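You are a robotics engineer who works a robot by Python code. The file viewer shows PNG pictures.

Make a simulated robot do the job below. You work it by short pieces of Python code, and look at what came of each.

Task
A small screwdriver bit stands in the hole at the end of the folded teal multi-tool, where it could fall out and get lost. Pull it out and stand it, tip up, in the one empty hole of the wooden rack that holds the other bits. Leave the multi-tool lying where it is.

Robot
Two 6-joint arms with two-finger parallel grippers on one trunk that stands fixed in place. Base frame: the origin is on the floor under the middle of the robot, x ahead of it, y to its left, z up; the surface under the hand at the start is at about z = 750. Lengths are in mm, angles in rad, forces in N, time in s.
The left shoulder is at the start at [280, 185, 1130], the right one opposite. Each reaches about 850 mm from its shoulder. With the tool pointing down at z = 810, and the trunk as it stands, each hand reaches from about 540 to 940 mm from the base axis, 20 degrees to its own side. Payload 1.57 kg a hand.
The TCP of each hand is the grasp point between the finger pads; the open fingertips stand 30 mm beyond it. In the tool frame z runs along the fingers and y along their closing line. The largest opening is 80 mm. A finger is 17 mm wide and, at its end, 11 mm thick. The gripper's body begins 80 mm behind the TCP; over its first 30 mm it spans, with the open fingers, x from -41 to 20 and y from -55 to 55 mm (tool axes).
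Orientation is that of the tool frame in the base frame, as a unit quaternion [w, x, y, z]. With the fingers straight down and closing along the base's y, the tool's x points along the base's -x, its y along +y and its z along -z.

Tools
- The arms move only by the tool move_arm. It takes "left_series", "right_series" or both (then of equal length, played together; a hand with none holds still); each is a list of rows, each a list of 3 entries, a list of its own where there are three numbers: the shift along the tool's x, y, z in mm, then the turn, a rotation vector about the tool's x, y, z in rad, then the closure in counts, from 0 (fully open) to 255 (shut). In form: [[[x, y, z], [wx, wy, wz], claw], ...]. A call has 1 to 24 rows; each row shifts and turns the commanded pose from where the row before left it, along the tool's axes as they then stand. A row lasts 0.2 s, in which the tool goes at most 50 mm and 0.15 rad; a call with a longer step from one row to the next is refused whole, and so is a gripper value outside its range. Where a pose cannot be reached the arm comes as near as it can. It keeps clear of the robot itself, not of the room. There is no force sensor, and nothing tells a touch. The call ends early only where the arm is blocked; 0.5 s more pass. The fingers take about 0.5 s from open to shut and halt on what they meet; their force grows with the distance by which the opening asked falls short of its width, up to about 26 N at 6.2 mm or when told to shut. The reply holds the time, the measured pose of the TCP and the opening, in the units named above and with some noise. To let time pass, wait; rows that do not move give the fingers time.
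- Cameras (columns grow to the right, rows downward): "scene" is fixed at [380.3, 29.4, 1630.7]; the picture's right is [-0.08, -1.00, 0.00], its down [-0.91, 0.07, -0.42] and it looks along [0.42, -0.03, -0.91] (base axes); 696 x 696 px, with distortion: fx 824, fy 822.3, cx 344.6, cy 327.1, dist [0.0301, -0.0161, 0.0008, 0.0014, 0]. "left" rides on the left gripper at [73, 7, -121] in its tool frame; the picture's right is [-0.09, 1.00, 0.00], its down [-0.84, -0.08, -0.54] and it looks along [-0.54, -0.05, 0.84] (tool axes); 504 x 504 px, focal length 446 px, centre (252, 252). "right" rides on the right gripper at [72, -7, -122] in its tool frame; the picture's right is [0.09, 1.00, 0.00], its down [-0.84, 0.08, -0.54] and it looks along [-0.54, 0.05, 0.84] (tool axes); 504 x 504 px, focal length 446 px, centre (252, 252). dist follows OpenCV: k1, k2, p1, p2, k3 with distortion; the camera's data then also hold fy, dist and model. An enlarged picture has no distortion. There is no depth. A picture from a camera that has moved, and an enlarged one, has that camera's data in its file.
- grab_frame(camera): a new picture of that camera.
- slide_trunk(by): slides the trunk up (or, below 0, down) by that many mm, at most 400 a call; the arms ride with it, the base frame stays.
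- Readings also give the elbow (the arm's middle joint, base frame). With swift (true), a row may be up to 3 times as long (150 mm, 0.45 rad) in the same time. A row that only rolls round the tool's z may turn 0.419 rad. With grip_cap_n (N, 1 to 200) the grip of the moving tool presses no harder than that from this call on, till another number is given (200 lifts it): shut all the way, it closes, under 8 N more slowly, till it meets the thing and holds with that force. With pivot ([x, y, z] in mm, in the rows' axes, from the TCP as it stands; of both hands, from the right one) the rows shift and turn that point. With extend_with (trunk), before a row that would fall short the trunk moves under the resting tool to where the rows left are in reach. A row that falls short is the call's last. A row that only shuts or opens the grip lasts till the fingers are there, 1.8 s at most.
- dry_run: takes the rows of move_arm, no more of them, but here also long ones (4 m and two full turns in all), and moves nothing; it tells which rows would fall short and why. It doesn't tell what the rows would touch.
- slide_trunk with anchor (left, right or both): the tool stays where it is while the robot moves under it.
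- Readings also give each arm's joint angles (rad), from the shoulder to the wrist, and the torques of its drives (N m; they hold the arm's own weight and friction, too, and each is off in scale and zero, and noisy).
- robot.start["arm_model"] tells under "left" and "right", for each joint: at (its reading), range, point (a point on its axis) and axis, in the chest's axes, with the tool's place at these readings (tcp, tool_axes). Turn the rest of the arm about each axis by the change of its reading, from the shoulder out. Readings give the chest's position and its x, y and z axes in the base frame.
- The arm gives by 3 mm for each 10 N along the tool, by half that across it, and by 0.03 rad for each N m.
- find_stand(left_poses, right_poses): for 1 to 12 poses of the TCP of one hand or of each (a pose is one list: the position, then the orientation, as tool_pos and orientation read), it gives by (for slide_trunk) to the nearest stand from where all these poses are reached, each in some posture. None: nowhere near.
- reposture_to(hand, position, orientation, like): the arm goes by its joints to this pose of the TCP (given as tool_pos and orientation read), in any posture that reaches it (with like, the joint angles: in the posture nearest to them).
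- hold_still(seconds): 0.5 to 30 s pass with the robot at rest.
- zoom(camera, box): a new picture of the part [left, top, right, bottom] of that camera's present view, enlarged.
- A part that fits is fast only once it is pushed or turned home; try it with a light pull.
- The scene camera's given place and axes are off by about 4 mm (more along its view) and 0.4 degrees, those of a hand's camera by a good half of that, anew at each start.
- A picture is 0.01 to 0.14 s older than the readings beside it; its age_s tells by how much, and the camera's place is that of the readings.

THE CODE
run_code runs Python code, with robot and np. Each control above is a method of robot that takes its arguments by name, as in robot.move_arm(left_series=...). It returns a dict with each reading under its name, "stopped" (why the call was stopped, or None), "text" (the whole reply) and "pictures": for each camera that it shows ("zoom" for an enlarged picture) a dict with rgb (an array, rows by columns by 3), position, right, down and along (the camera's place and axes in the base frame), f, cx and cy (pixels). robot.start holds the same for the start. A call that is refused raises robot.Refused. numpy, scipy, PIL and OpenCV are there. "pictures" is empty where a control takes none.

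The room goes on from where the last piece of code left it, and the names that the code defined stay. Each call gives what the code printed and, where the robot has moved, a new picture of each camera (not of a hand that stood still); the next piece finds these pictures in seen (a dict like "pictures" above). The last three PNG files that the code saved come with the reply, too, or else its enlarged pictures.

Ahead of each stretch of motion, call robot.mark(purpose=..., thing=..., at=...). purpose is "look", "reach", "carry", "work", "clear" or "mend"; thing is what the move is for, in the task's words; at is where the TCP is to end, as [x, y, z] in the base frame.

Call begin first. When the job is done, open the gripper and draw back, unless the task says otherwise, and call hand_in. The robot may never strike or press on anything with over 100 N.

Request:
begin()

```text
The code runs in /workdir/runs/start0.
clock: 0.0
left_tool_pos: [547.2, 216.4, 1063.2]
left_orientation: [0.0, 0.0, 1.0, 0.0]
left_opening: 79.8
left_joint angles: [0.117, -0.017, 0.0, 2.328, 0.0, 0.831, -0.117]
left_joint torques: [0.1, -7.22, -0.02, -4.84, 0.11, -0.05, 0.01]
left_elbow: [308.6, 188.7, 1457.8]
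right_tool_pos: [587.2, -220.1, 998.5]
right_orientation: [0.001, 0.0, 1.0, 0.0]
right_opening: 80.2
right_joint angles: [0.112, 0.241, 0.0, 2.285, 0.0, 0.616, -0.112]
right_joint torques: [-0.44, -8.66, 0.08, -3.86, 0.13, -0.06, -0.05]
right_elbow: [390.8, -198.4, 1442.9]
trunk travel left (down, up): [-725.0, 265.0]
chest position: [280.4, 0.1, 1128.8]
chest axes: [[1.0, -0.0002, -0.0001], [0.0002, 1.0, 0.0], [0.0001, 0.0, 1.0]]
at 0 s; pictures: scene, right, left
```

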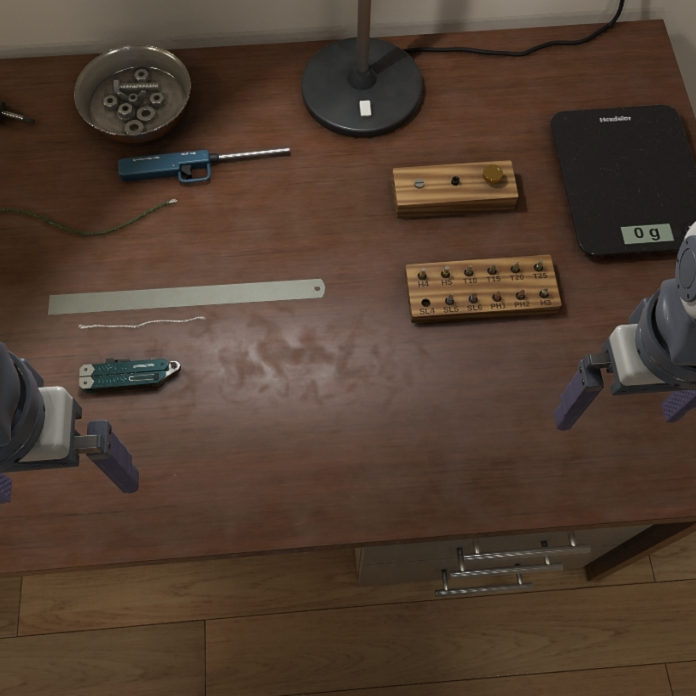

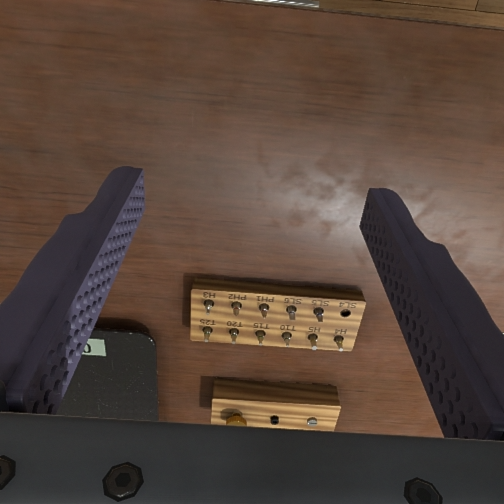

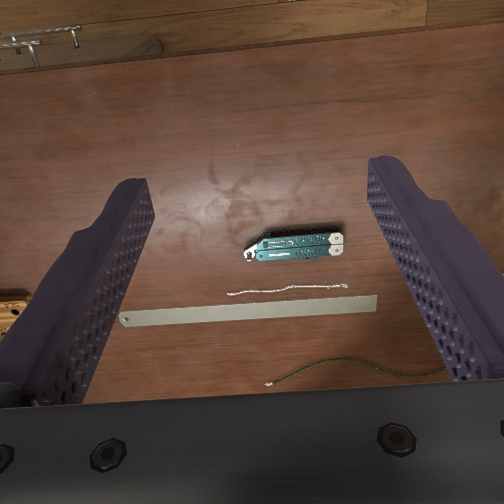

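```python
from PIL import Image
print(robot.start.keys())
print(robot.start['arm_model'])
Z={}
def zoom(cam,box,name):
    r=robot.zoom(camera=cam,box=box)
    p=r['pictures']['zoom']; Z[name]=p
    Image.fromarray(p['rgb']).save(name+'.png')
    print(name,{k:v for k,v in p.items() if k!='rgb'},p['rgb'].shape)
    return p
zoom('scene',[70,315,190,435],'s_tool')
zoom('left',[235,187,355,307],'l_tool')
zoom('scene',[400,205,570,375],'s_rack')
for k,p in robot.start['pictures'].items(): print(k,{k:v for k,v in p.items() if k!='rgb'})
```

```text
dict_keys(['stopped', 'text', 'clock', 'left_tool_pos', 'left_orientation', 'left_opening', 'left_joint angles', 'left_joint torques', 'left_elbow', 'right_tool_pos', 'right_orientation', 'right_opening', 'right_joint angles', 'right_joint torques', 'right_elbow', 'trunk travel left (down, up)', 'chest position', 'chest axes', 'pictures', 'arm_model'])
{'left': {'at': [0.11764, -0.01798, 0.0, 2.32862, -0.00017, 0.83095, -0.11781], 'range': [[-1.95477, 1.95477], [-0.31416, 2.70526], [0.0, 0.0], [0.03491, 2.56563], [-2.86234, 2.86234], [-2.00713, 2.00713], [-3.00197, 3.00197]], 'point': [[-0.1, 185.0, -99.9], [-0.1, 185.0, 0.1], [-1.8, 184.8, 98.7], [29.3, 188.5, 329.3], [121.4, 199.4, 292.7], [266.8, 216.5, 159.1], [266.8, 216.5, 89.1]], 'axis': [[-0.0001, 0.0, 1.0], [-0.1174, 0.9931, 0.0], [0.0, 0.0, 0.0], [-0.1174, 0.9931, 0.0], [-0.7335, -0.0867, 0.6742], [-0.1173, 0.9931, 0.0001], [-0.0001, -0.0001, 1.0]], 'slides': [False, False, False, False, False, False, False], 'tcp': [266.8, 216.6, -65.9], 'tool_axes': [[-1.0, 0.0002, -0.0001], [0.0002, 1.0, 0.0001], [0.0001, 0.0001, -1.0]]}, 'right': {'at': [0.1124, 0.24033, 0.0, 2.28446, 0.0, 0.61662, -0.11257], 'range': [[-1.95477, 1.95477], [-0.31416, 2.70526], [0.0, 0.0], [0.03491,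 2.56563], [-2.86234, 2.86234], [-2.00713, 2.00713], [-3.00197, 3.00197]], 'point': [[-0.1, -185.0, -99.9], [-0.1, -185.0, 0.1], [23.2, -187.6, 95.9], [111.9, -197.6, 310.8], [194.2, -206.9, 255.3], [308.1, -219.8, 93.7], [308.1, -219.8, 23.7]], 'axis': [[0.0001, 0.0, -1.0], [0.1122, 0.9937, 0.0], [0.0, 0.0, 0.0], [0.1122, 0.9937, 0.0], [0.5748, -0.0649, -0.8157], [0.1122, 0.9937, 0.0], [0.0001, 0.0, -1.0]], 'slides': [False, False, False, False, False, False, False], 'tcp': [308.1, -219.8, -131.3], 'tool_axes': [[-1.0, -0.0001, -0.0001], [-0.0001, 1.0, 0.0], [0.0001, 0.0, -1.0]]}}
s_tool {'position': array([ 380.3,   29.4, 1630.7]), 'right': array([-0.0811, -0.9967,  0.    ]), 'down': array([-0.9058,  0.0737, -0.4173]), 'along': array([ 0.416 , -0.0339, -0.9088]), 'f': 4776.5, 'cx': 1590.2, 'cy': 70.2, 'age_s': 0.055} (696, 696, 3)
l_tool {'position': array([ 473.2,  222.8, 1184.9]), 'right': array([9.190e-02, 9.958e-01, 9.000e-04]), 'down': array([ 0.8362, -0.0776,  0.543 ]), 'along': array([ 0.5407, -0.0491, -0.8398]), 'f': 1873.9, 'cx': 71.4, 'cy': 273.0, 'age_s': 0.036} (504, 504, 3)
s_rack {'position': array([ 380.3,   29.4, 1630.7]), 'right': array([-0.0811, -0.9967,  0.    ]), 'down': array([-0.9058,  0.0737, -0.4173]), 'along': array([ 0.416 , -0.0339, -0.9088]), 'f': 3369.3, 'cx': -224.5, 'cy': 499.9, 'age_s': 0.055} (696, 696, 3)
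scene {'position': array([ 380.3,   29.4, 1630.7]), 'right': array([-0.0811, -0.9967,  0.    ]), 'down': array([-0.9058,  0.0737, -0.4173]), 'along': array([ 0.416 , -0.0339, -0.9088]), 'f': 824.0, 'cx': 344.6, 'cy': 327.1, 'fy': 822.3, 'dist': array([ 0.0301, -0.0161,  0.0008,  0.0014,  0.    ]), 'model': 'radial', 'age_s': 0.055}
right {'position': array([ 516.1, -227.5, 1119.4]), 'right': array([-9.230e-02,  9.958e-01, -2.000e-04]), 'down': array([0.837 , 0.0777, 0.5417]), 'along': array([ 0.5395,  0.0498, -0.8405]), 'f': 446.2, 'cx': 252.0, 'cy': 252.0, 'age_s': 0.044}
left {'position': array([ 473.2,  222.8, 1184.9]), 'right': array([9.190e-02, 9.958e-01, 9.000e-04]), 'down': array([ 0.8362, -0.0776,  0.543 ]), 'along': array([ 0.5407, -0.0491, -0.8398]), 'f': 446.2, 'cx': 252.0, 'cy': 252.0, 'age_s': 0.036}
at 0 s; pictures: s_tool.png, l_tool.png, s_rack.png
```

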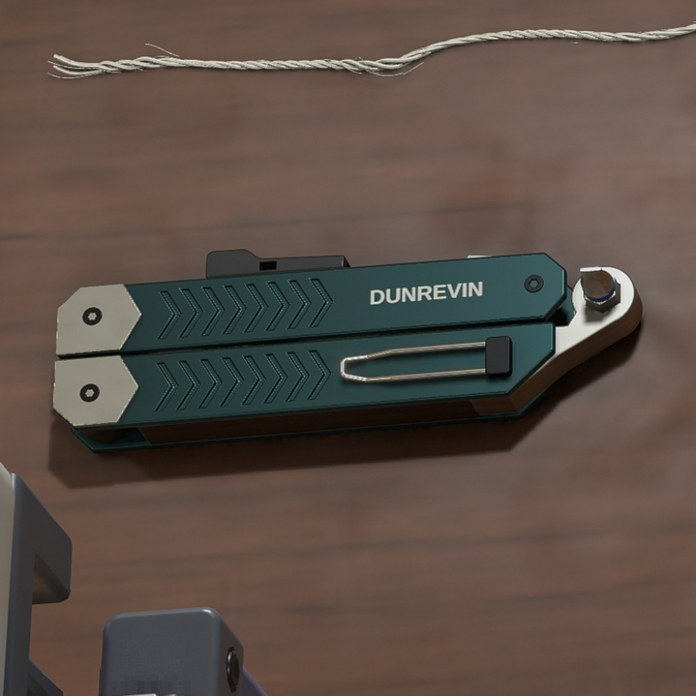

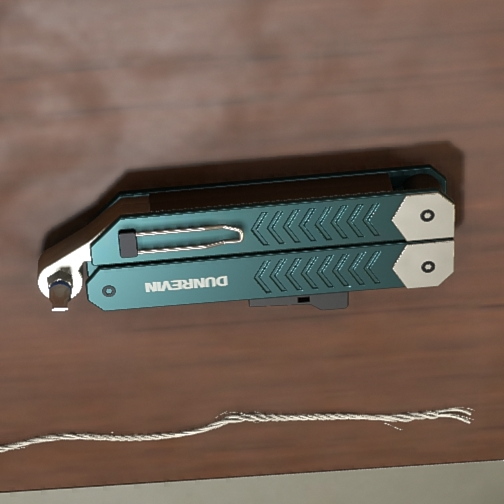

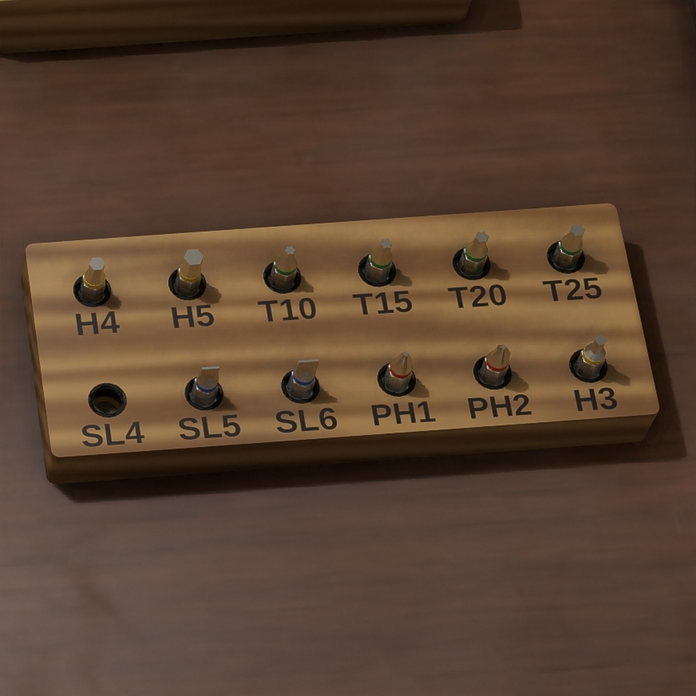

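```python
zoom('scene',[154,348,194,388],'s_bit')
zoom('left',[232,237,268,273],'l_bit')
zoom('right',[305,295,365,355],'r_hole')
```

```text
s_bit {'position': array([ 380.3,   29.4, 1630.7]), 'right': array([-0.0811, -0.9967,  0.    ]), 'down': array([-0.9058,  0.0737, -0.4173]), 'along': array([ 0.416 , -0.0339, -0.9088]), 'f': 12401.4, 'cx': 2914.2, 'cy': -267.6, 'age_s': 0.055} (696, 696, 3)
l_bit {'position': array([ 473.2,  222.8, 1184.9]), 'right': array([9.190e-02, 9.958e-01, 9.000e-04]), 'down': array([ 0.8362, -0.0776,  0.543 ]), 'along': array([ 0.5407, -0.0491, -0.8398]), 'f': 6246.4, 'cx': 280.0, 'cy': 210.0, 'age_s': 0.036} (504, 504, 3)
r_hole {'position': array([ 516.1, -227.5, 1119.4]), 'right': array([-9.230e-02,  9.958e-01, -2.000e-04]), 'down': array([0.837 , 0.0777, 0.5417]), 'along': array([ 0.5395,  0.0498, -0.8405]), 'f': 3747.8, 'cx': -445.2, 'cy': -361.2, 'age_s': 0.044} (504, 504, 3)
at 0 s; pictures: s_bit.png, l_bit.png, r_hole.png
```

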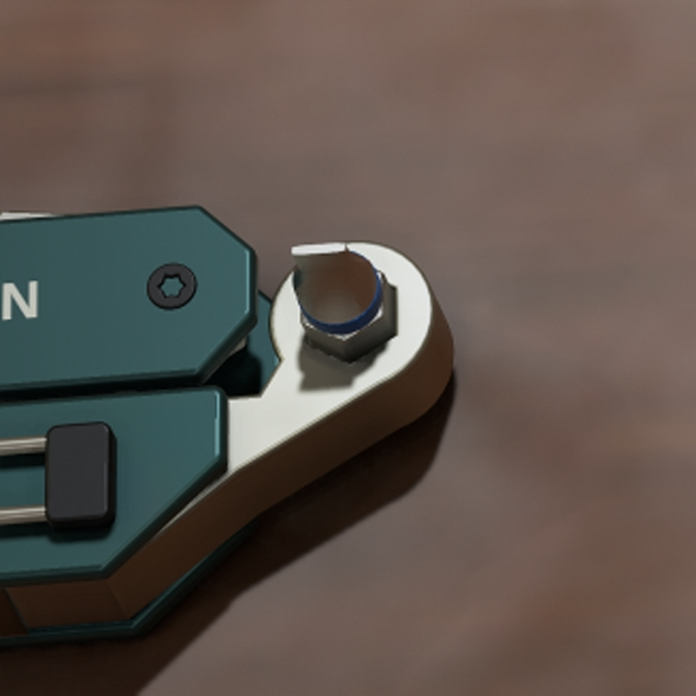

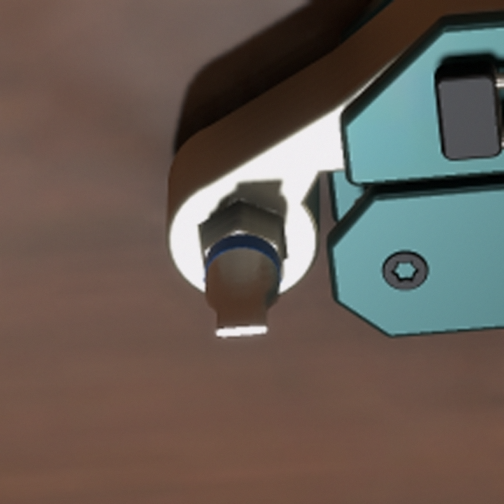

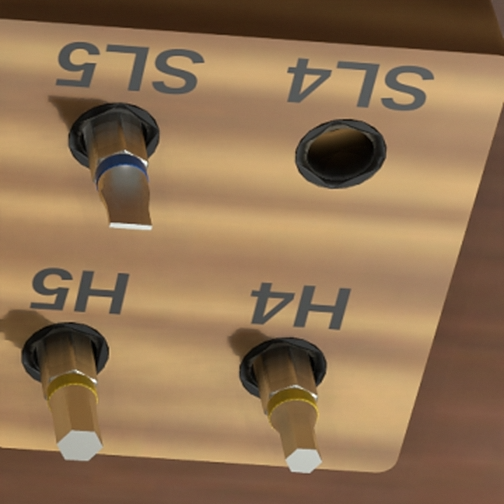

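```python
zoom('scene',[410,262,466,318],'s_hole')
zoom('right',[180,220,380,420],'r_rack')
zoom('scene',[385,120,535,270],'s_block')
```

```text
s_hole {'position': array([ 380.3,   29.4, 1630.7]), 'right': array([-0.0811, -0.9967,  0.    ]), 'down': array([-0.9058,  0.0737, -0.4173]), 'along': array([ 0.416 , -0.0339, -0.9088]), 'f': 10209.6, 'cx': -808.1, 'cy': 808.4, 'age_s': 0.055} (696, 696, 3)
r_rack {'position': array([ 516.1, -227.5, 1119.4]), 'right': array([-9.230e-02,  9.958e-01, -2.000e-04]), 'down': array([0.837 , 0.0777, 0.5417]), 'along': array([ 0.5395,  0.0498, -0.8405]), 'f': 1124.4, 'cx': 181.4, 'cy': 80.6, 'age_s': 0.044} (504, 504, 3)
s_block {'position': array([ 380.3,   29.4, 1630.7]), 'right': array([-0.0811, -0.9967,  0.    ]), 'down': array([-0.9058,  0.0737, -0.4173]), 'along': array([ 0.416 , -0.0339, -0.9088]), 'f': 3820.7, 'cx': -185.6, 'cy': 960.7, 'age_s': 0.055} (696, 696, 3)
at 0 s; pictures: s_hole.png, r_rack.png, s_block.png
```

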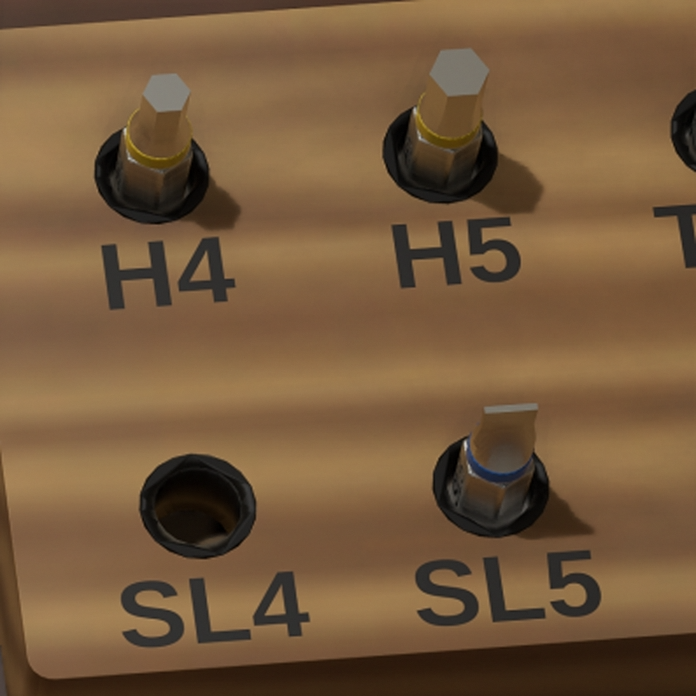

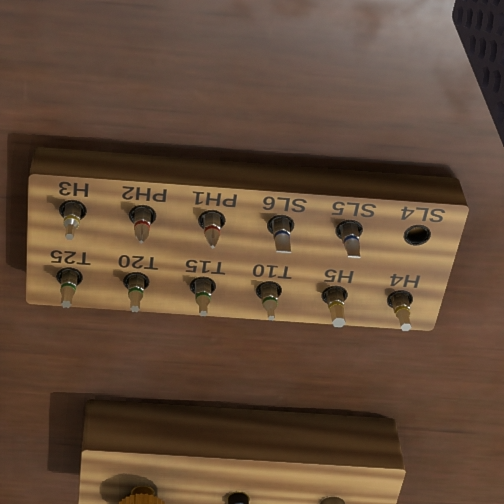

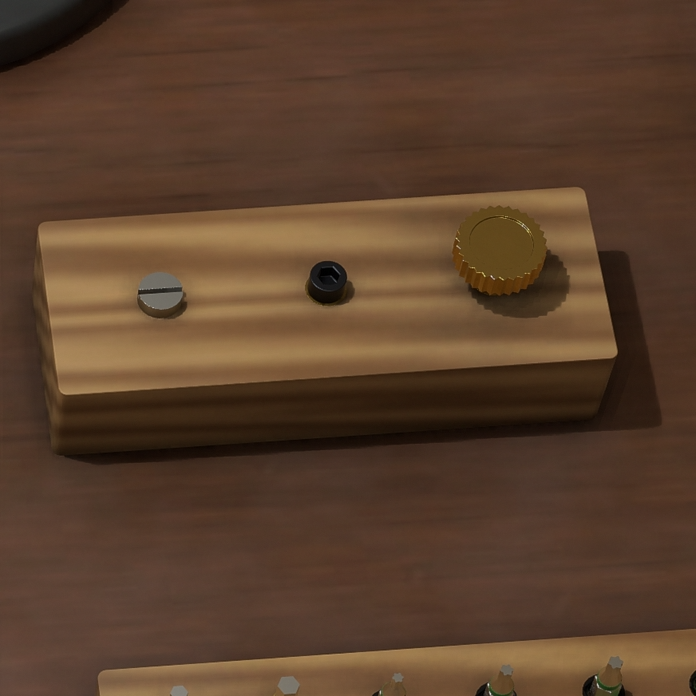

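```python
np.set_printoptions(precision=2,suppress=True,linewidth=150)
def ray(p,u,v):
    d=np.array(p['along'])+np.array(p['right'])*(u-p['cx'])/p['f']+np.array(p['down'])*(v-p['cy'])/p.get('fy',p['f'])
    return np.array(p['position'],float),d/np.linalg.norm(d)
def tri(*obs):
    A=np.zeros((3,3));b=np.zeros(3);R=[]
    for p,u,v in obs:
        if isinstance(p,str): p=Z[p]
        o,d=ray(p,u,v);M=np.eye(3)-np.outer(d,d);A+=M;b+=M@o;R.append((o,M))
    x=np.linalg.solve(A,b)
    return x,[round(float(np.linalg.norm(M@(x-o))),2) for o,M in R]
def onz(p,u,v,z):
    if isinstance(p,str): p=Z[p]
    o,d=ray(p,u,v);return o+d*(z-o[2])/d[2]
def proj(p,x):
    if isinstance(p,str): p=Z[p]
    d=np.array(x)-p['position'];zz=d@p['along']
    return np.array([p['cx']+p['f']*(d@p['right'])/zz,p['cy']+p['f']*(d@p['down'])/zz])
print('tip',tri(('s_bit',319.5,249.5),('l_bit',241.5,331)))
print('tipL',tri(('s_bit',293,251),('l_bit',267,329)))
print('tipR',tri(('s_bit',346,248),('l_bit',216,333)))
print('screw',tri(('s_bit',171.5,286),('l_bit',405.5,270)))
print('screwA',tri(('s_tool',92,316),('l_tool',428,267)))
print('screwB',tri(('s_tool',90,393),('l_tool',427.5,215.5)))
print('hole',tri(('s_hole',198,506),('r_hole',340.5,153.5)))
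print('SL5 tip',tri(('s_hole',511,408.5),('r_hole',130.5,226.5)))
print('H4 tip',tri(('s_hole',166,92),('r_hole',303.5,460.5)))
print('H5 tip',tri(('s_hole',459,72),('r_hole',79,445.5)))
print('T25 tip',tri(('s_rack',578,230),('r_rack',66,304)))
zoom('scene',[290,258,350,318],'s_ruler')
zoom('left',[105,289,165,349],'l_ruler')
zoom('right',[336,303.5,355,322.5],'r_hole2')
```

```text
tip (array([745.67, 194.12, 776.94]), [1.29, 1.29])
tipL (array([745.77, 196.12, 776.79]), [1.29, 1.29])
tipR (array([745.57, 192.12, 777.1 ]), [1.29, 1.29])
screw (array([747.82, 207.09, 766.91]), [1.23, 1.23])
screwA (array([745.56, 291.17, 771.4 ]), [0.88, 0.88])
screwB (array([729.68, 290.84, 771.31]), [0.95, 0.95])
hole (array([ 803.03, -102.36,  767.59]), [4.26, 4.26])
SL5 tip (array([ 802.44, -130.36,  784.46]), [4.32, 4.32])
H4 tip (array([ 838.2 , -102.44,  784.51]), [4.28, 4.28])
H5 tip (array([ 837.71, -130.39,  785.09]), [4.35, 4.35])
T25 tip (array([ 834.34, -240.86,  789.32]), [4.24, 4.24])
s_ruler {'position': array([ 380.3,   29.4, 1630.7]), 'right': array([-0.08, -1.  ,  0.  ]), 'down': array([-0.91,  0.07, -0.42]), 'along': array([ 0.42, -0.03, -0.91]), 'f': 9532.8, 'cx': 632.6, 'cy': 800.9, 'age_s': 0.055} (696, 696, 3)
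l_ruler {'position': array([ 473.2,  222.8, 1184.9]), 'right': array([0.09, 1.  , 0.  ]), 'down': array([ 0.84, -0.08,  0.54]), 'along': array([ 0.54, -0.05, -0.84]), 'f': 3747.8, 'cx': 1234.8, 'cy': -310.8, 'age_s': 0.036} (504, 504, 3)
r_hole2 {'position': array([ 516.1, -227.5, 1119.4]), 'right': array([-0.09,  1.  , -0.  ]), 'down': array([0.84, 0.08, 0.54]), 'along': array([ 0.54,  0.05, -0.84]), 'f': 7138.8, 'cx': -1244.0, 'cy': -724.0, 'age_s': 0.044} (504, 504, 3)
at 0 s; pictures: s_ruler.png, l_ruler.png, r_hole2.png
```

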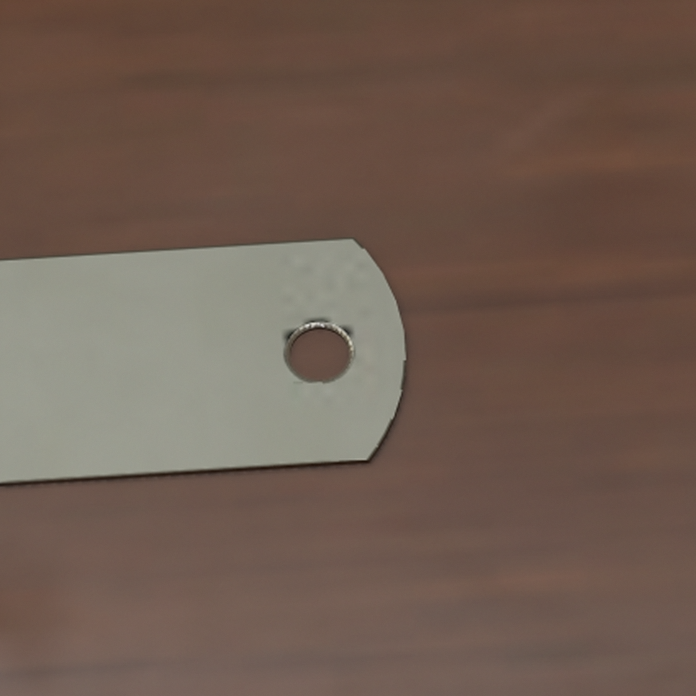

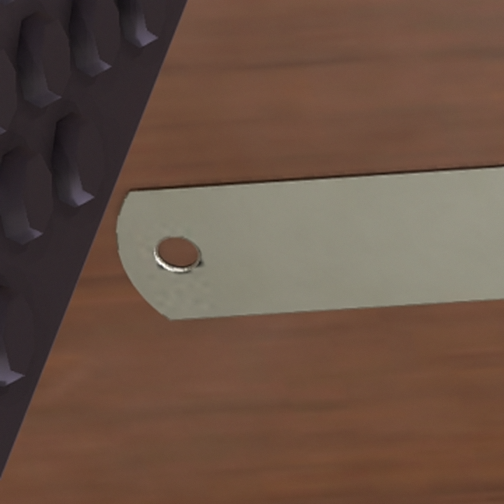

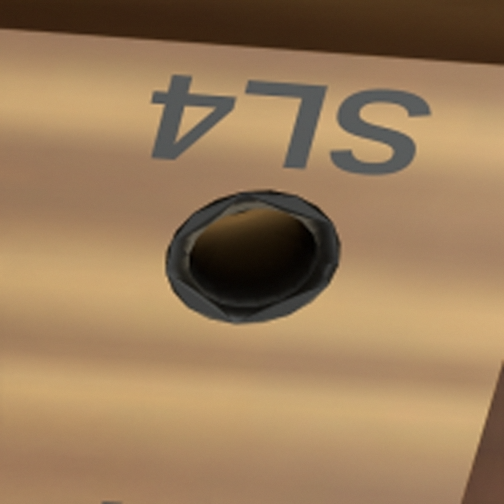

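```python
from scipy.spatial.transform import Rotation as Rot
def Rq(q): return Rot.from_quat([q[1],q[2],q[3],q[0]]).as_matrix()
for n,(a,b) in {'tool':(('s_tool',(92,316),(534,283)),767),'rack':(('s_rack',(93,290),(566,256)),768),'rackR':(('r_rack',(399.5,302),(69,277)),768)}.items():
    p=onz(a[0],*a[1],b);q=onz(a[0],*a[2],b);d=p-q;print(n,p,q,np.linalg.norm(d),np.degrees(np.arctan2(-d[0],d[1])))
print('ruler',tri(('s_ruler',319,353),('l_ruler',177,253)))
r=robot.dry_run(left_series=[[[-198,-22,200],[0,0,0],190],[[0,0,66],[0,0,0],190],[[0,0,-50],[0,0,0],190],[[-58,-296,0],[0,0,0],190],[[0,0,45],[0,0,0],190]])
print(r['text'])
zoom('left',[90,160,190,260],'l_f1')
zoom('left',[345,140,445,240],'l_f2')
```

```text
tool [746.87 291.7  767.  ] [746.85 206.14 767.  ] 85.55555258689142 -0.014387239501691332
rack [ 834.5 -100.   768. ] [ 834.48 -238.74  768.  ] 138.74150426099524 -0.011211188988446832
rackR [ 844.77 -103.84  768.  ] [ 843.5  -244.54  768.  ] 140.70753625615168 -0.5160548404667892
ruler (array([839.12,  25.84, 749.42]), [1.79, 1.79])
every row is in reach
l_f1 {'position': array([ 473.2,  222.8, 1184.9]), 'right': array([0.09, 1.  , 0.  ]), 'down': array([ 0.84, -0.08,  0.54]), 'along': array([ 0.54, -0.05, -0.84]), 'f': 2248.7, 'cx': 816.5, 'cy': 463.7, 'age_s': 0.036} (504, 504, 3)
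l_f2 {'position': array([ 473.2,  222.8, 1184.9]), 'right': array([0.09, 1.  , 0.  ]), 'down': array([ 0.84, -0.08,  0.54]), 'along': array([ 0.54, -0.05, -0.84]), 'f': 2248.7, 'cx': -468.7, 'cy': 564.5, 'age_s': 0.036} (504, 504, 3)
at 0 s; pictures: scene, l_f1.png, l_f2.png
```

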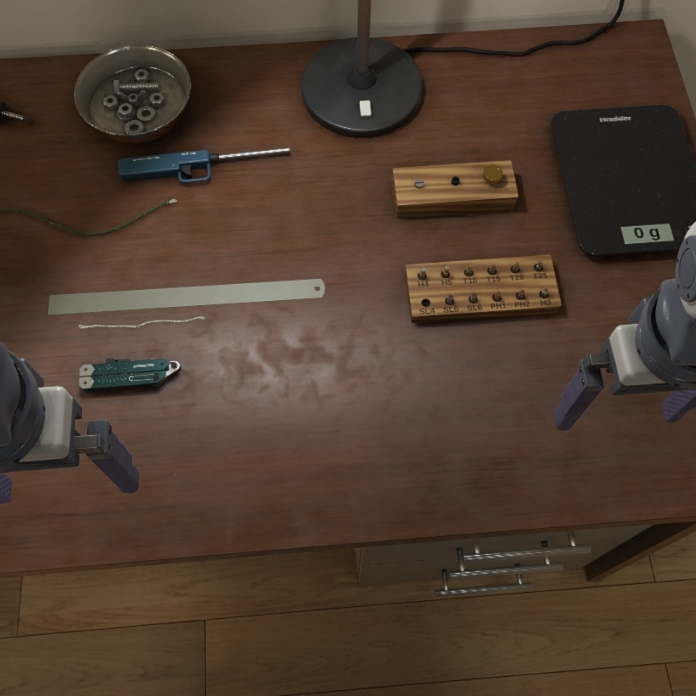

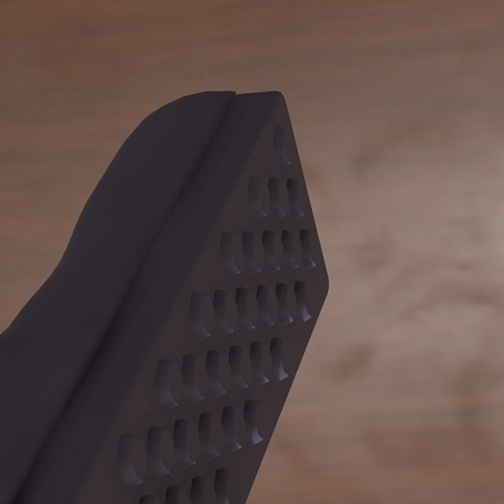

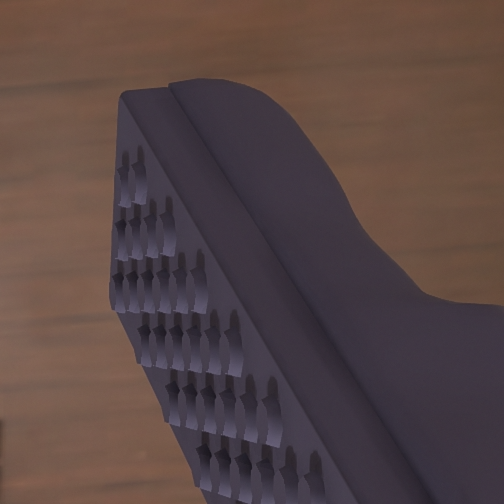

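```python
S=robot.start
T0=np.array(S['left_tool_pos']);R0=Rq(S['left_orientation'])
def toolray(p,u,v,T,R):
    if isinstance(p,str): p=Z[p]
    o,d=ray(p,u,v);return R.T@(o-T),R.T@d
print(toolray('l_f1',816.5,463.7,T0,R0))
np.set_printoptions(precision=4)
p=Z['l_f1'];print(R0.T@(p['position']-T0),R0.T@p['right'],R0.T@p['down'],R0.T@p['along'])
np.set_printoptions(precision=2)
for n,u,v,y in [('l_f1',282,90,-40),('l_f1',330,287,-40),('l_f1',246,503,-40),('l_f1',55,503,-40),('l_f2',120,92,40),('l_f2',109,305,40),('l_f2',358,503,40),('l_f2',205,503,40)]:
    o,d=toolray(n,u,v,T0,R0)
    print(n,u,v,'y-plane',o+d*(y-o[1])/d[1],' z=30',o+d*(30-o[2])/d[2])
print(S['text'])
```

```text
(array([  74. ,    6.4, -121.7]), array([-0.54, -0.05,  0.84]))
[  74.     6.4 -121.7] [-0.0919  0.9958 -0.0009] [-0.8362 -0.0776 -0.543 ] [-0.5407 -0.0491  0.8398]
l_f1 282 90 y-plane [  9.41 -40.    36.47]  z=30 [ 12.05 -38.1   30.  ]
l_f1 330 287 y-plane [ -7.71 -40.    36.77]  z=30 [ -4.22 -38.02  30.  ]
l_f1 246 503 y-plane [ -7.44 -40.     5.45]  z=30 [-23.17 -48.96  30.  ]
l_f1 55 503 y-plane [ 11.26 -40.   -22.29]  z=30 [-21.74 -64.4   30.  ]
l_f2 120 92 y-plane [16.64 40.   18.9 ]  z=30 [12.11 42.65 30.  ]
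l_f2 109 305 y-plane [ 1.12 40.   18.86]  z=30 [-4.66 42.66 30.  ]
l_f2 358 503 y-plane [ 15.92  40.   -31.75]  z=30 [-23.95  63.06  30.  ]
l_f2 205 503 y-plane [ 1.1  40.   -7.49]  z=30 [-22.83  51.03  30.  ]
clock: 0.0
left_tool_pos: [547.2, 216.4, 1063.2]
left_orientation: [0.0, 0.0, 1.0, 0.0]
left_opening: 79.8
left_joint angles: [0.117, -0.017, 0.0, 2.328, 0.0, 0.831, -0.117]
left_joint torques: [0.1, -7.22, -0.02, -4.84, 0.11, -0.05, 0.01]
left_elbow: [308.6, 188.7, 1457.8]
right_tool_pos: [587.2, -220.1, 998.5]
right_orientation: [0.001, 0.0, 1.0, 0.0]
right_opening: 80.2
right_joint angles: [0.112, 0.241, 0.0, 2.285, 0.0, 0.616, -0.112]
right_joint torques: [-0.44, -8.66, 0.08, -3.86, 0.13, -0.06, -0.05]
right_elbow: [390.8, -198.4, 1442.9]
trunk travel left (down, up): [-725.0, 265.0]
chest position: [280.4, 0.1, 1128.8]
chest axes: [[1.0, -0.0002, -0.0001], [0.0002, 1.0, 0.0], [0.0001, 0.0, 1.0]]
at 0 s; pictures: none, as the robot has not moved
```

```python
CMD={'p':np.array(S['left_tool_pos'],float),'R':Rq([0,0,1,0]),'c':0}
LOG=[]
def go(pts,claws=None,rots=None,**kw):
    """pts: base-frame positions, one per row; rots: optional orientation matrices"""
    p=CMD['p'].copy();R=CMD['R'].copy();rows=[]
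    for i,q in enumerate(pts):
        q=np.array(q,float);Rn=R if rots is None else rots[i]
        c=CMD['c'] if claws is None else claws[i]
        rows.append([[float(x) for x in R.T@(q-p)],[float(x) for x in Rot.from_matrix(R.T@Rn).as_rotvec()],int(round(c))])
        p=q;R=Rn
    r=robot.move_arm(left_series=rows,**kw)
    CMD.update(p=p,R=R,c=rows[-1][2]);LOG.append(r)
    print(r['text']);print('stopped',r['stopped'],'cmd',p)
    return r
def ease(n):
    t=np.arange(1,n+1)/n
    return 0.5-0.5*np.cos(np.pi*t)
def bez(P,s):
    P=[np.array(x,float) for x in P]
    def f(t):
        Q=P
        while len(Q)>1: Q=[a*(1-t)+b*t for a,b in zip(Q[:-1],Q[1:])]
        return Q[0]
    tt=np.linspace(0,1,400);X=np.array([f(t) for t in tt]);L=np.r_[0,np.cumsum(np.linalg.norm(np.diff(X,axis=0),axis=1))]
    return [f(np.interp(x*L[-1],L,tt)) for x in s]
POSE={}
def lzoom(box,name,r=None):
    p=zoom('left',box,name);r=r or LOG[-1]
    POSE[name]=(np.array(r['left_tool_pos']),Rq(r['left_orientation']));return p
for n in ['l_tool','l_bit','l_ruler','l_f1','l_f2']: POSE[n]=(T0,R0)
robot.mark(purpose='reach',thing='screwdriver bit in the multi-tool',at=[747,193,798])
s=ease(10)
pts=bez([CMD['p'],[735,195,990],[747,193,860]],s)
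print(np.linalg.norm(np.diff([CMD['p']]+pts,axis=0),axis=1))
r=go(pts,claws=np.minimum(1,s*1.2)*204)
```

```text
[ 7.39 21.44 33.38 42.05 46.6  46.56 41.99 33.34 21.42  7.39]
clock: 2.5
left_tool_pos: [745.5, 192.8, 860.3]
left_orientation: [0.001, 0.0, 1.0, 0.0]
left_opening: 15.9
left_joint angles: [0.014, 0.887, 0.0, 1.677, -0.002, 0.576, -0.014]
left_joint torques: [0.26, -18.99, -0.14, -3.72, 0.11, -0.1, -0.01]
left_elbow: [558.8, 188.3, 1311.1]
right_tool_pos: [587.4, -220.2, 998.3]
right_orientation: [0.001, 0.0, 1.0, 0.0]
right_opening: 80.2
right_joint angles: [0.113, 0.241, 0.0, 2.285, 0.0, 0.616, -0.113]
right_joint torques: [-0.52, -8.42, 0.04, -4.03, 0.14, -0.02, -0.05]
right_elbow: [390.8, -198.4, 1442.9]
left joints allow a turn about the tool's z of: [2.967, -2.967]
trunk travel left (down, up): [-725.0, 265.0]
chest position: [280.4, 0.2, 1128.8]
chest axes: [[1.0, 0.0, -0.0001], [0.0, 1.0, 0.0], [0.0001, 0.0, 1.0]]
stopped None cmd [747. 193. 860.]
at 2 s; pictures: scene, left
```

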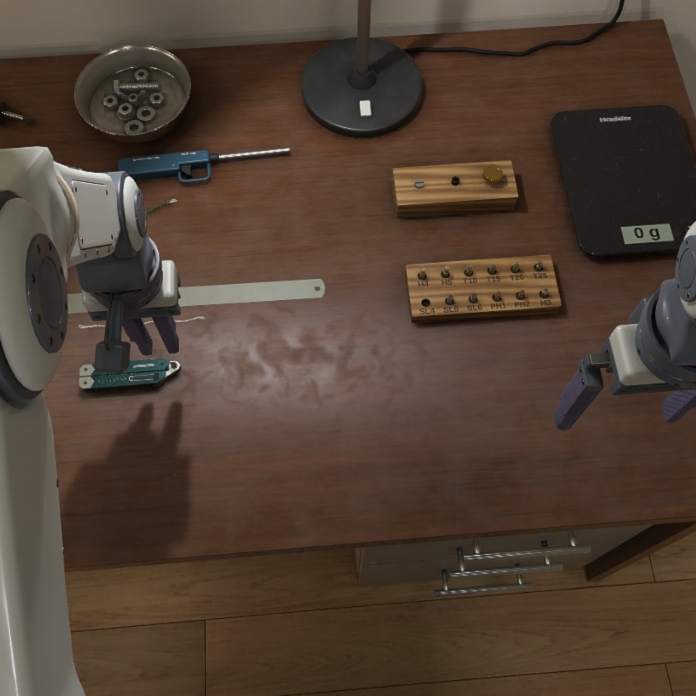

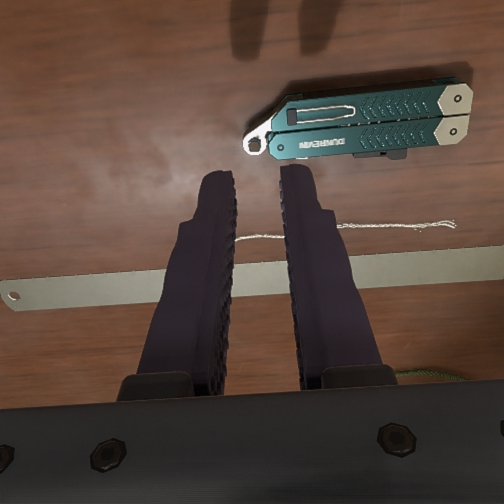

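```python
lzoom([225,105,309,189],'l2_bit')
lzoom([215,150,299,234],'l2_f')
zoom('scene',[120,310,200,390],'s2_f')
```

```text
l2_bit {'position': array([672.5, 200. , 982. ]), 'right': array([0.09, 1.  , 0.  ]), 'down': array([ 0.84, -0.08,  0.54]), 'along': array([ 0.54, -0.05, -0.84]), 'f': 2677.0, 'cx': 162.0, 'cy': 882.0, 'age_s': 0.05} (504, 504, 3)
l2_f {'position': array([672.5, 200. , 982. ]), 'right': array([0.09, 1.  , 0.  ]), 'down': array([ 0.84, -0.08,  0.54]), 'along': array([ 0.54, -0.05, -0.84]), 'f': 2677.0, 'cx': 222.0, 'cy': 612.0, 'age_s': 0.05} (504, 504, 3)
s2_f {'position': array([ 380.3,   29.4, 1630.7]), 'right': array([-0.08, -1.  ,  0.  ]), 'down': array([-0.91,  0.07, -0.42]), 'along': array([ 0.42, -0.03, -0.91]), 'f': 7159.7, 'cx': 1950.4, 'cy': 148.8, 'age_s': 0.036} (696, 696, 3)
at 2 s; pictures: l2_bit.png, l2_f.png, s2_f.png
```

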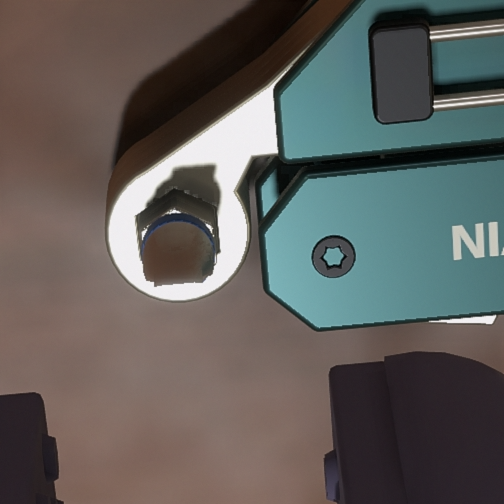

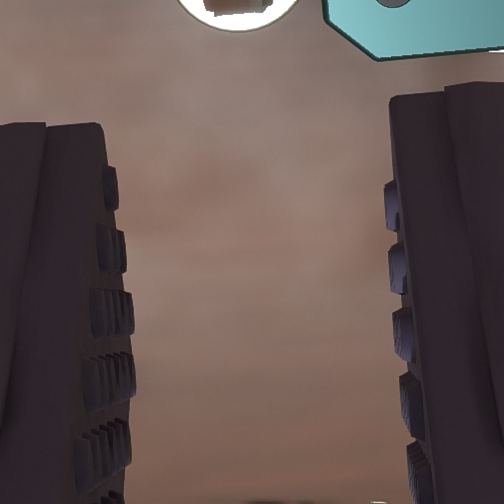

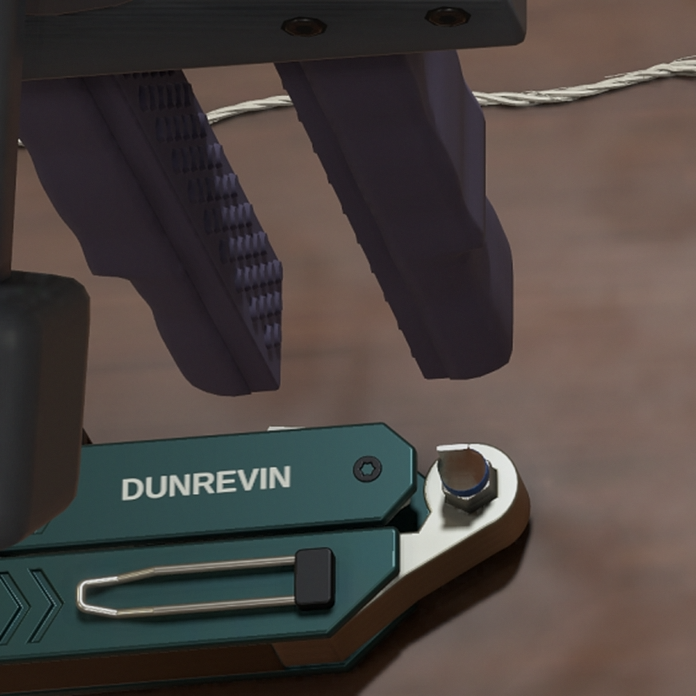

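```python
lzoom([410,72,494,156],'l2_end')
lzoom([0,255,84,339],'l2_ruler')
lzoom([238,125,274,161],'l2_bit2')
```

```text
l2_end {'position': array([672.5, 200. , 982. ]), 'right': array([0.09, 1.  , 0.  ]), 'down': array([ 0.84, -0.08,  0.54]), 'along': array([ 0.54, -0.05, -0.84]), 'f': 2677.0, 'cx': -948.0, 'cy': 1080.0, 'age_s': 0.05} (504, 504, 3)
l2_ruler {'position': array([672.5, 200. , 982. ]), 'right': array([0.09, 1.  , 0.  ]), 'down': array([ 0.84, -0.08,  0.54]), 'along': array([ 0.54, -0.05, -0.84]), 'f': 2677.0, 'cx': 1512.0, 'cy': -18.0, 'age_s': 0.05} (504, 504, 3)
l2_bit2 {'position': array([672.5, 200. , 982. ]), 'right': array([0.09, 1.  , 0.  ]), 'down': array([ 0.84, -0.08,  0.54]), 'along': array([ 0.54, -0.05, -0.84]), 'f': 6246.4, 'cx': 196.0, 'cy': 1778.0, 'age_s': 0.05} (504, 504, 3)
at 2 s; pictures: l2_end.png, l2_ruler.png, l2_bit2.png
```

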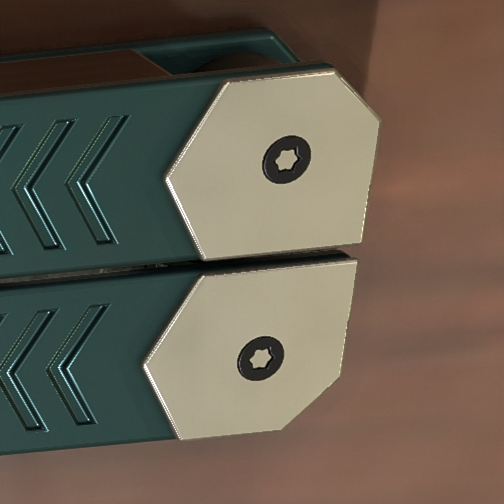

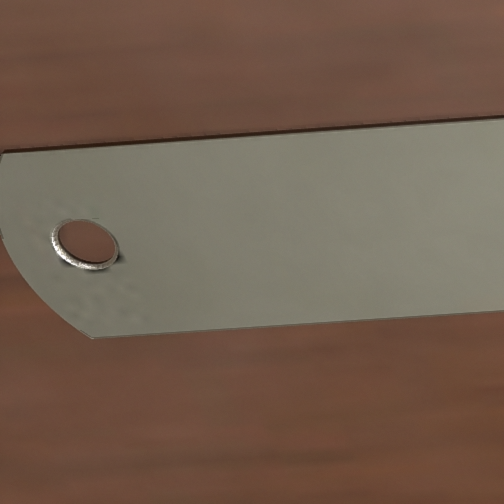

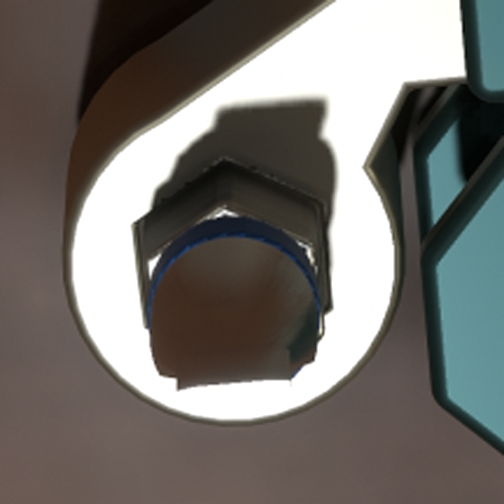

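```python
from scipy.optimize import least_squares
# observations: (picture, landmark, u, v, sigma px)
OBS=[('s_bit','tip',319.5,249.5,1.5),('l_bit','tip',241.5,331,1.5),('l2_bit2','tip',235,392,5),
('s_bit','scr',171.5,286,1),('l_bit','scr',405.5,270,1),('l2_bit','scr',333.5,256.5,1),
('s_tool','scrA',92,316,1),('l_tool','scrA',428,267,1),('l2_end','scrA',260.5,358.5,1),
('s_tool','scrB',90,393,1),('l_tool','scrB',427.5,215.5,1),('l2_end','scrB',286.5,159.5,1),
('s_ruler','rul',319,352,1.5),('l_ruler','rul',177,254,1.5),('l2_ruler','rul',85,244,1.5),
('s_ruler','rulA',369,460,1.5),('l_ruler','rulA',130,191,1.5),('l2_ruler','rulA',3,154,1.5),
('s_ruler','rulB',354,238.5,1.5),('l_ruler','rulB',171,319,1.5),('l2_ruler','rulB',93,338,1.5),
('s_bit','hexv',349,362,2.5),('l_bit','hexv',242,198,3),('l2_bit2','hexv',225,157,2),
('s_bit','shv',346,338,2),('l_bit','shv',241,227,2),('l2_bit2','shv',223,208,2),
('s_bit','clip',80,471,2),('l_bit','clip',470,114,3),('l2_bit','clip',402,76,2),
]
# finger corners: (picture, side, xsign, opening, u, v, sigma)
FOBS=[('l_f1',-1,1,79.8,282,90,2),('l_f1',-1,-1,79.8,330,287,4),('l_f2',1,1,79.8,120,92,2),
('l2_f',-1,1,15.9,102,122,1.5),('l2_f',1,1,15.9,389,95,1.5),
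('s2_f',1,1,15.9,281,390,2),('s2_f',-1,1,15.9,424,380,2)]
POSE['s2_f']=POSE['l2_f']
GROUP={'l_tool':0,'l_bit':0,'l_ruler':0,'l_f1':0,'l_f2':0,'l2_f':1,'l2_bit':1,'l2_bit2':1,'l2_end':1,'l2_ruler':1,'s2_f':1}
def camax(p): 
    M=np.array([p['right'],p['down'],p['along']],float).T
    U,_,V=np.linalg.svd(M);return U@V
CAMT=np.array([74.0,6.4,-121.7]);CAMR=R0.T@camax(Z['l_f1'])
def toolpose(name):
    p=Z[name if name[0]=='l' else [k for k in GROUP if GROUP[k]==GROUP[name] and k[0]=='l'][0]]
    R=camax(p)@CAMR.T;return np.array(p['position'])-R@CAMT,R
def solve(OBS,FOBS,extra=None,verbose=True):
    names=sorted({o[1] for o in OBS});ng=max(GROUP.values())+1
    x0=np.r_[np.zeros(18+6*ng),0.8,30,0]
    n0=len(x0)
    for n in names:
        ob=[(o[0],o[2],o[3]) for o in OBS if o[1]==n]
        x0=np.r_[x0,tri(*ob)[0] if len(ob)>1 else onz(*ob[0],765)]
    def tp(x,name):
        T,R=toolpose(name);g=GROUP[name];e=x[18+6*g:24+6*g]
        return T+e[:3],Rot.from_rotvec(e[3:]).as_matrix()@R
    def cam(x,name):
        p=Z[name]
        if name[0]=='l':
            T,R=tp(x,name);return T+R@(CAMT+x[0:3]),R@Rot.from_rotvec(x[3:6]).as_matrix()@CAMR
        e=x[6:12] if name[0]=='s' else x[12:18]
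        return p['position']+e[:3],Rot.from_rotvec(e[3:]).as_matrix()@camax(p)
    def pr(x,name,X):
        o,M=cam(x,name);d=M.T@(X-o);p=Z[name];return np.array([p['cx']+p['f']*d[0]/d[2],p['cy']+p['f']*d[1]/d[2]])
    def res(x):
        L={n:x[n0+3*i:n0+3*i+3] for i,n in enumerate(names)};r=[]
        for pic,n,u,v,s in OBS: r+=list((pr(x,pic,L[n])-[u,v])/s)
        for pic,sd,xs,op,u,v,s in FOBS:
            T,R=tp(x,pic);r+=list((pr(x,pic,T+R@np.array([8.5*xs+x[n0-1],sd*(op/2+x[n0-3]),x[n0-2]]))-[u,v])/s)
        r+=list(x[0:3]/2.3)+list(x[3:6]/0.004)+list(x[6:9]/4.5)+list(x[9:12]/0.007)+list(x[12:15]/2.3)+list(x[15:18]/0.004)
        for g in range(ng): r+=list(x[18+6*g:21+6*g]/0.35)+list(x[21+6*g:24+6*g]/0.0012)
        r+=[(x[n0-3]-0.8)/0.5,(x[n0-2]-30)/0.5,x[n0-1]/0.3]
        if extra: r+=extra(L,x,tp,pr)
        return np.array(r)
    o=least_squares(res,x0,x_scale='jac');x=o.x
    C=np.linalg.inv(o.jac.T@o.jac);sd=np.sqrt(np.diag(C))
    L={n:x[n0+3*i:n0+3*i+3] for i,n in enumerate(names)}
    if verbose:
        print('cost',o.cost,'n',len(o.fun),'max',np.abs(o.fun).max(),np.argmax(np.abs(o.fun)))
        print('lcam',x[:3],np.degrees(x[3:6]),'scene',x[6:9],np.degrees(x[9:12]),'rcam',x[12:15],np.degrees(x[15:18]),'finger',x[n0-3:n0])
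        for g in range(ng): print(' pose',g,x[18+6*g:21+6*g],np.degrees(x[21+6*g:24+6*g]))
        for i,n in enumerate(names): print(n,L[n],sd[n0+3*i:n0+3*i+3])
    return dict(x=x,L=L,tp=lambda n:tp(x,n),cam=lambda n:cam(x,n),pr=lambda n,X:pr(x,n,np.array(X,float)),fun=o.fun)
B=solve(OBS,FOBS)
print(B['fun'][:2*len(OBS)+2*len(FOBS)].reshape(-1,2).T)
print(toolpose('l2_f'))
```

```text
cost 7.17954661988991 n 107 max 1.4872652859674815 63
lcam [-2.73 -1.93 -1.05] [ 0.08 -0.12  0.05] scene [ 1.19 -0.99 -1.22] [-0.1  -0.4   0.08] rcam [-0.  0.  0.] [-0. -0. -0.] finger [ 0.79 30.03  0.05]
 pose 0 [0.01 0.02 0.06] [ 0.02  0.   -0.05]
 pose 1 [-0.02 -0.01 -0.05] [-0.02 -0.    0.05]
clip [740.24 211.34 765.72] [0.66 0.43 1.19]
hexv [748.94 192.07 761.9 ] [0.65 0.42 1.17]
rul [845.45  23.03 750.34] [0.98 0.66 1.38]
rulA [832.73  18.73 749.96] [0.94 0.66 1.37]
rulB [858.8   18.53 750.03] [1.02 0.69 1.41]
scr [755.18 204.94 764.74] [0.62 0.42 1.02]
scrA [754.67 290.36 765.92] [0.69 0.53 1.14]
scrB [738.64 290.08 765.72] [0.65 0.52 1.1 ]
shv [749.97 191.9  764.38] [0.63 0.42 1.08]
tip [752.79 191.88 775.16] [0.64 0.41 1.05]
[[-0.17  0.24 -0.63  0.21  0.38 -0.17  0.23  0.22  0.03 -0.36  0.1  -0.18  0.11  0.22 -0.04 -0.19 -0.31  0.02 -0.18 -0.26 -0.    0.18 -0.55  0.24
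  -0.15 -0.85  0.31  0.15  0.3  -0.04 -0.1   0.15 -0.31  0.12  0.08 -0.38  0.44]
 [-0.27 -0.2  -0.12  0.03  0.23 -0.2  -0.39 -0.07 -0.14 -0.54 -0.01 -0.22  0.21 -0.37  0.49 -0.28 -0.2  -0.15 -0.26 -0.16 -0.17  0.85  0.44  0.19
   0.43 -0.06  0.23  0.16  0.27 -0.01 -0.37  1.49 -0.1  -0.65  0.61  0.11  0.01]]
(array([746.54, 193.46, 860.33]), array([[-1.,  0.,  0.],
       [ 0.,  1.,  0.],
       [-0.,  0., -1.]]))
at 2 s; pictures: none, as the robot has not moved
```

```python
robot.mark(purpose='reach',thing='screwdriver bit in the multi-tool',at=[753,191.5,796])
s=ease(6)
pts=bez([CMD['p'],[753.3,191.45,840],[753.3,191.45,799]],s)
r=go(pts,claws=204+s*8)
lzoom([218,140,302,224],'l3_bit')
lzoom([238,160,280,202],'l3_bit2')
zoom('scene',[135,320,215,400],'s3_f')
```

```text
clock: 4.0
left_tool_pos: [752.7, 193.6, 799.7]
left_orientation: [0.001, 0.0, 1.0, 0.0]
left_opening: 13.9
left_joint angles: [0.016, 1.045, 0.0, 1.599, -0.002, 0.496, -0.014]
left_joint torques: [0.13, -19.87, -0.05, -3.55, 0.11, -0.12, 0.0]
left_elbow: [582.1, 191.6, 1265.2]
right_tool_pos: [587.3, -220.1, 998.4]
right_orientation: [0.001, 0.0, 1.0, 0.0]
right_opening: 80.2
right_joint angles: [0.113, 0.241, 0.0, 2.285, 0.0, 0.616, -0.113]
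right_joint torques: [-0.47, -8.45, -0.01, -4.05, 0.13, -0.05, -0.07]
right_elbow: [390.8, -198.4, 1442.9]
left joints allow a turn about the tool's z of: [2.967, -2.967]
trunk travel left (down, up): [-725.0, 265.0]
chest position: [280.4, 0.2, 1128.8]
chest axes: [[1.0, 0.0, -0.0001], [0.0, 1.0, 0.0], [0.0001, 0.0, 1.0]]
stopped None cmd [753.3  191.45 799.  ]
l3_bit {'position': array([679.1, 199.4, 921. ]), 'right': array([0.09, 1.  , 0.  ]), 'down': array([ 0.84, -0.08,  0.54]), 'along': array([ 0.54, -0.05, -0.84]), 'f': 2677.0, 'cx': 204.0, 'cy': 672.0, 'age_s': 0.042} (504, 504, 3)
l3_bit2 {'position': array([679.1, 199.4, 921. ]), 'right': array([0.09, 1.  , 0.  ]), 'down': array([ 0.84, -0.08,  0.54]), 'along': array([ 0.54, -0.05, -0.84]), 'f': 5354.1, 'cx': 168.0, 'cy': 1104.0, 'age_s': 0.042} (504, 504, 3)
s3_f {'position': array([ 380.3,   29.4, 1630.7]), 'right': array([-0.08, -1.  ,  0.  ]), 'down': array([-0.91,  0.07, -0.42]), 'along': array([ 0.42, -0.03, -0.91]), 'f': 7159.7, 'cx': 1820.6, 'cy': 61.8, 'age_s': 0.028} (696, 696, 3)
at 4 s; pictures: scene, left, l3_bit.png, l3_bit2.png, s3_f.png
```

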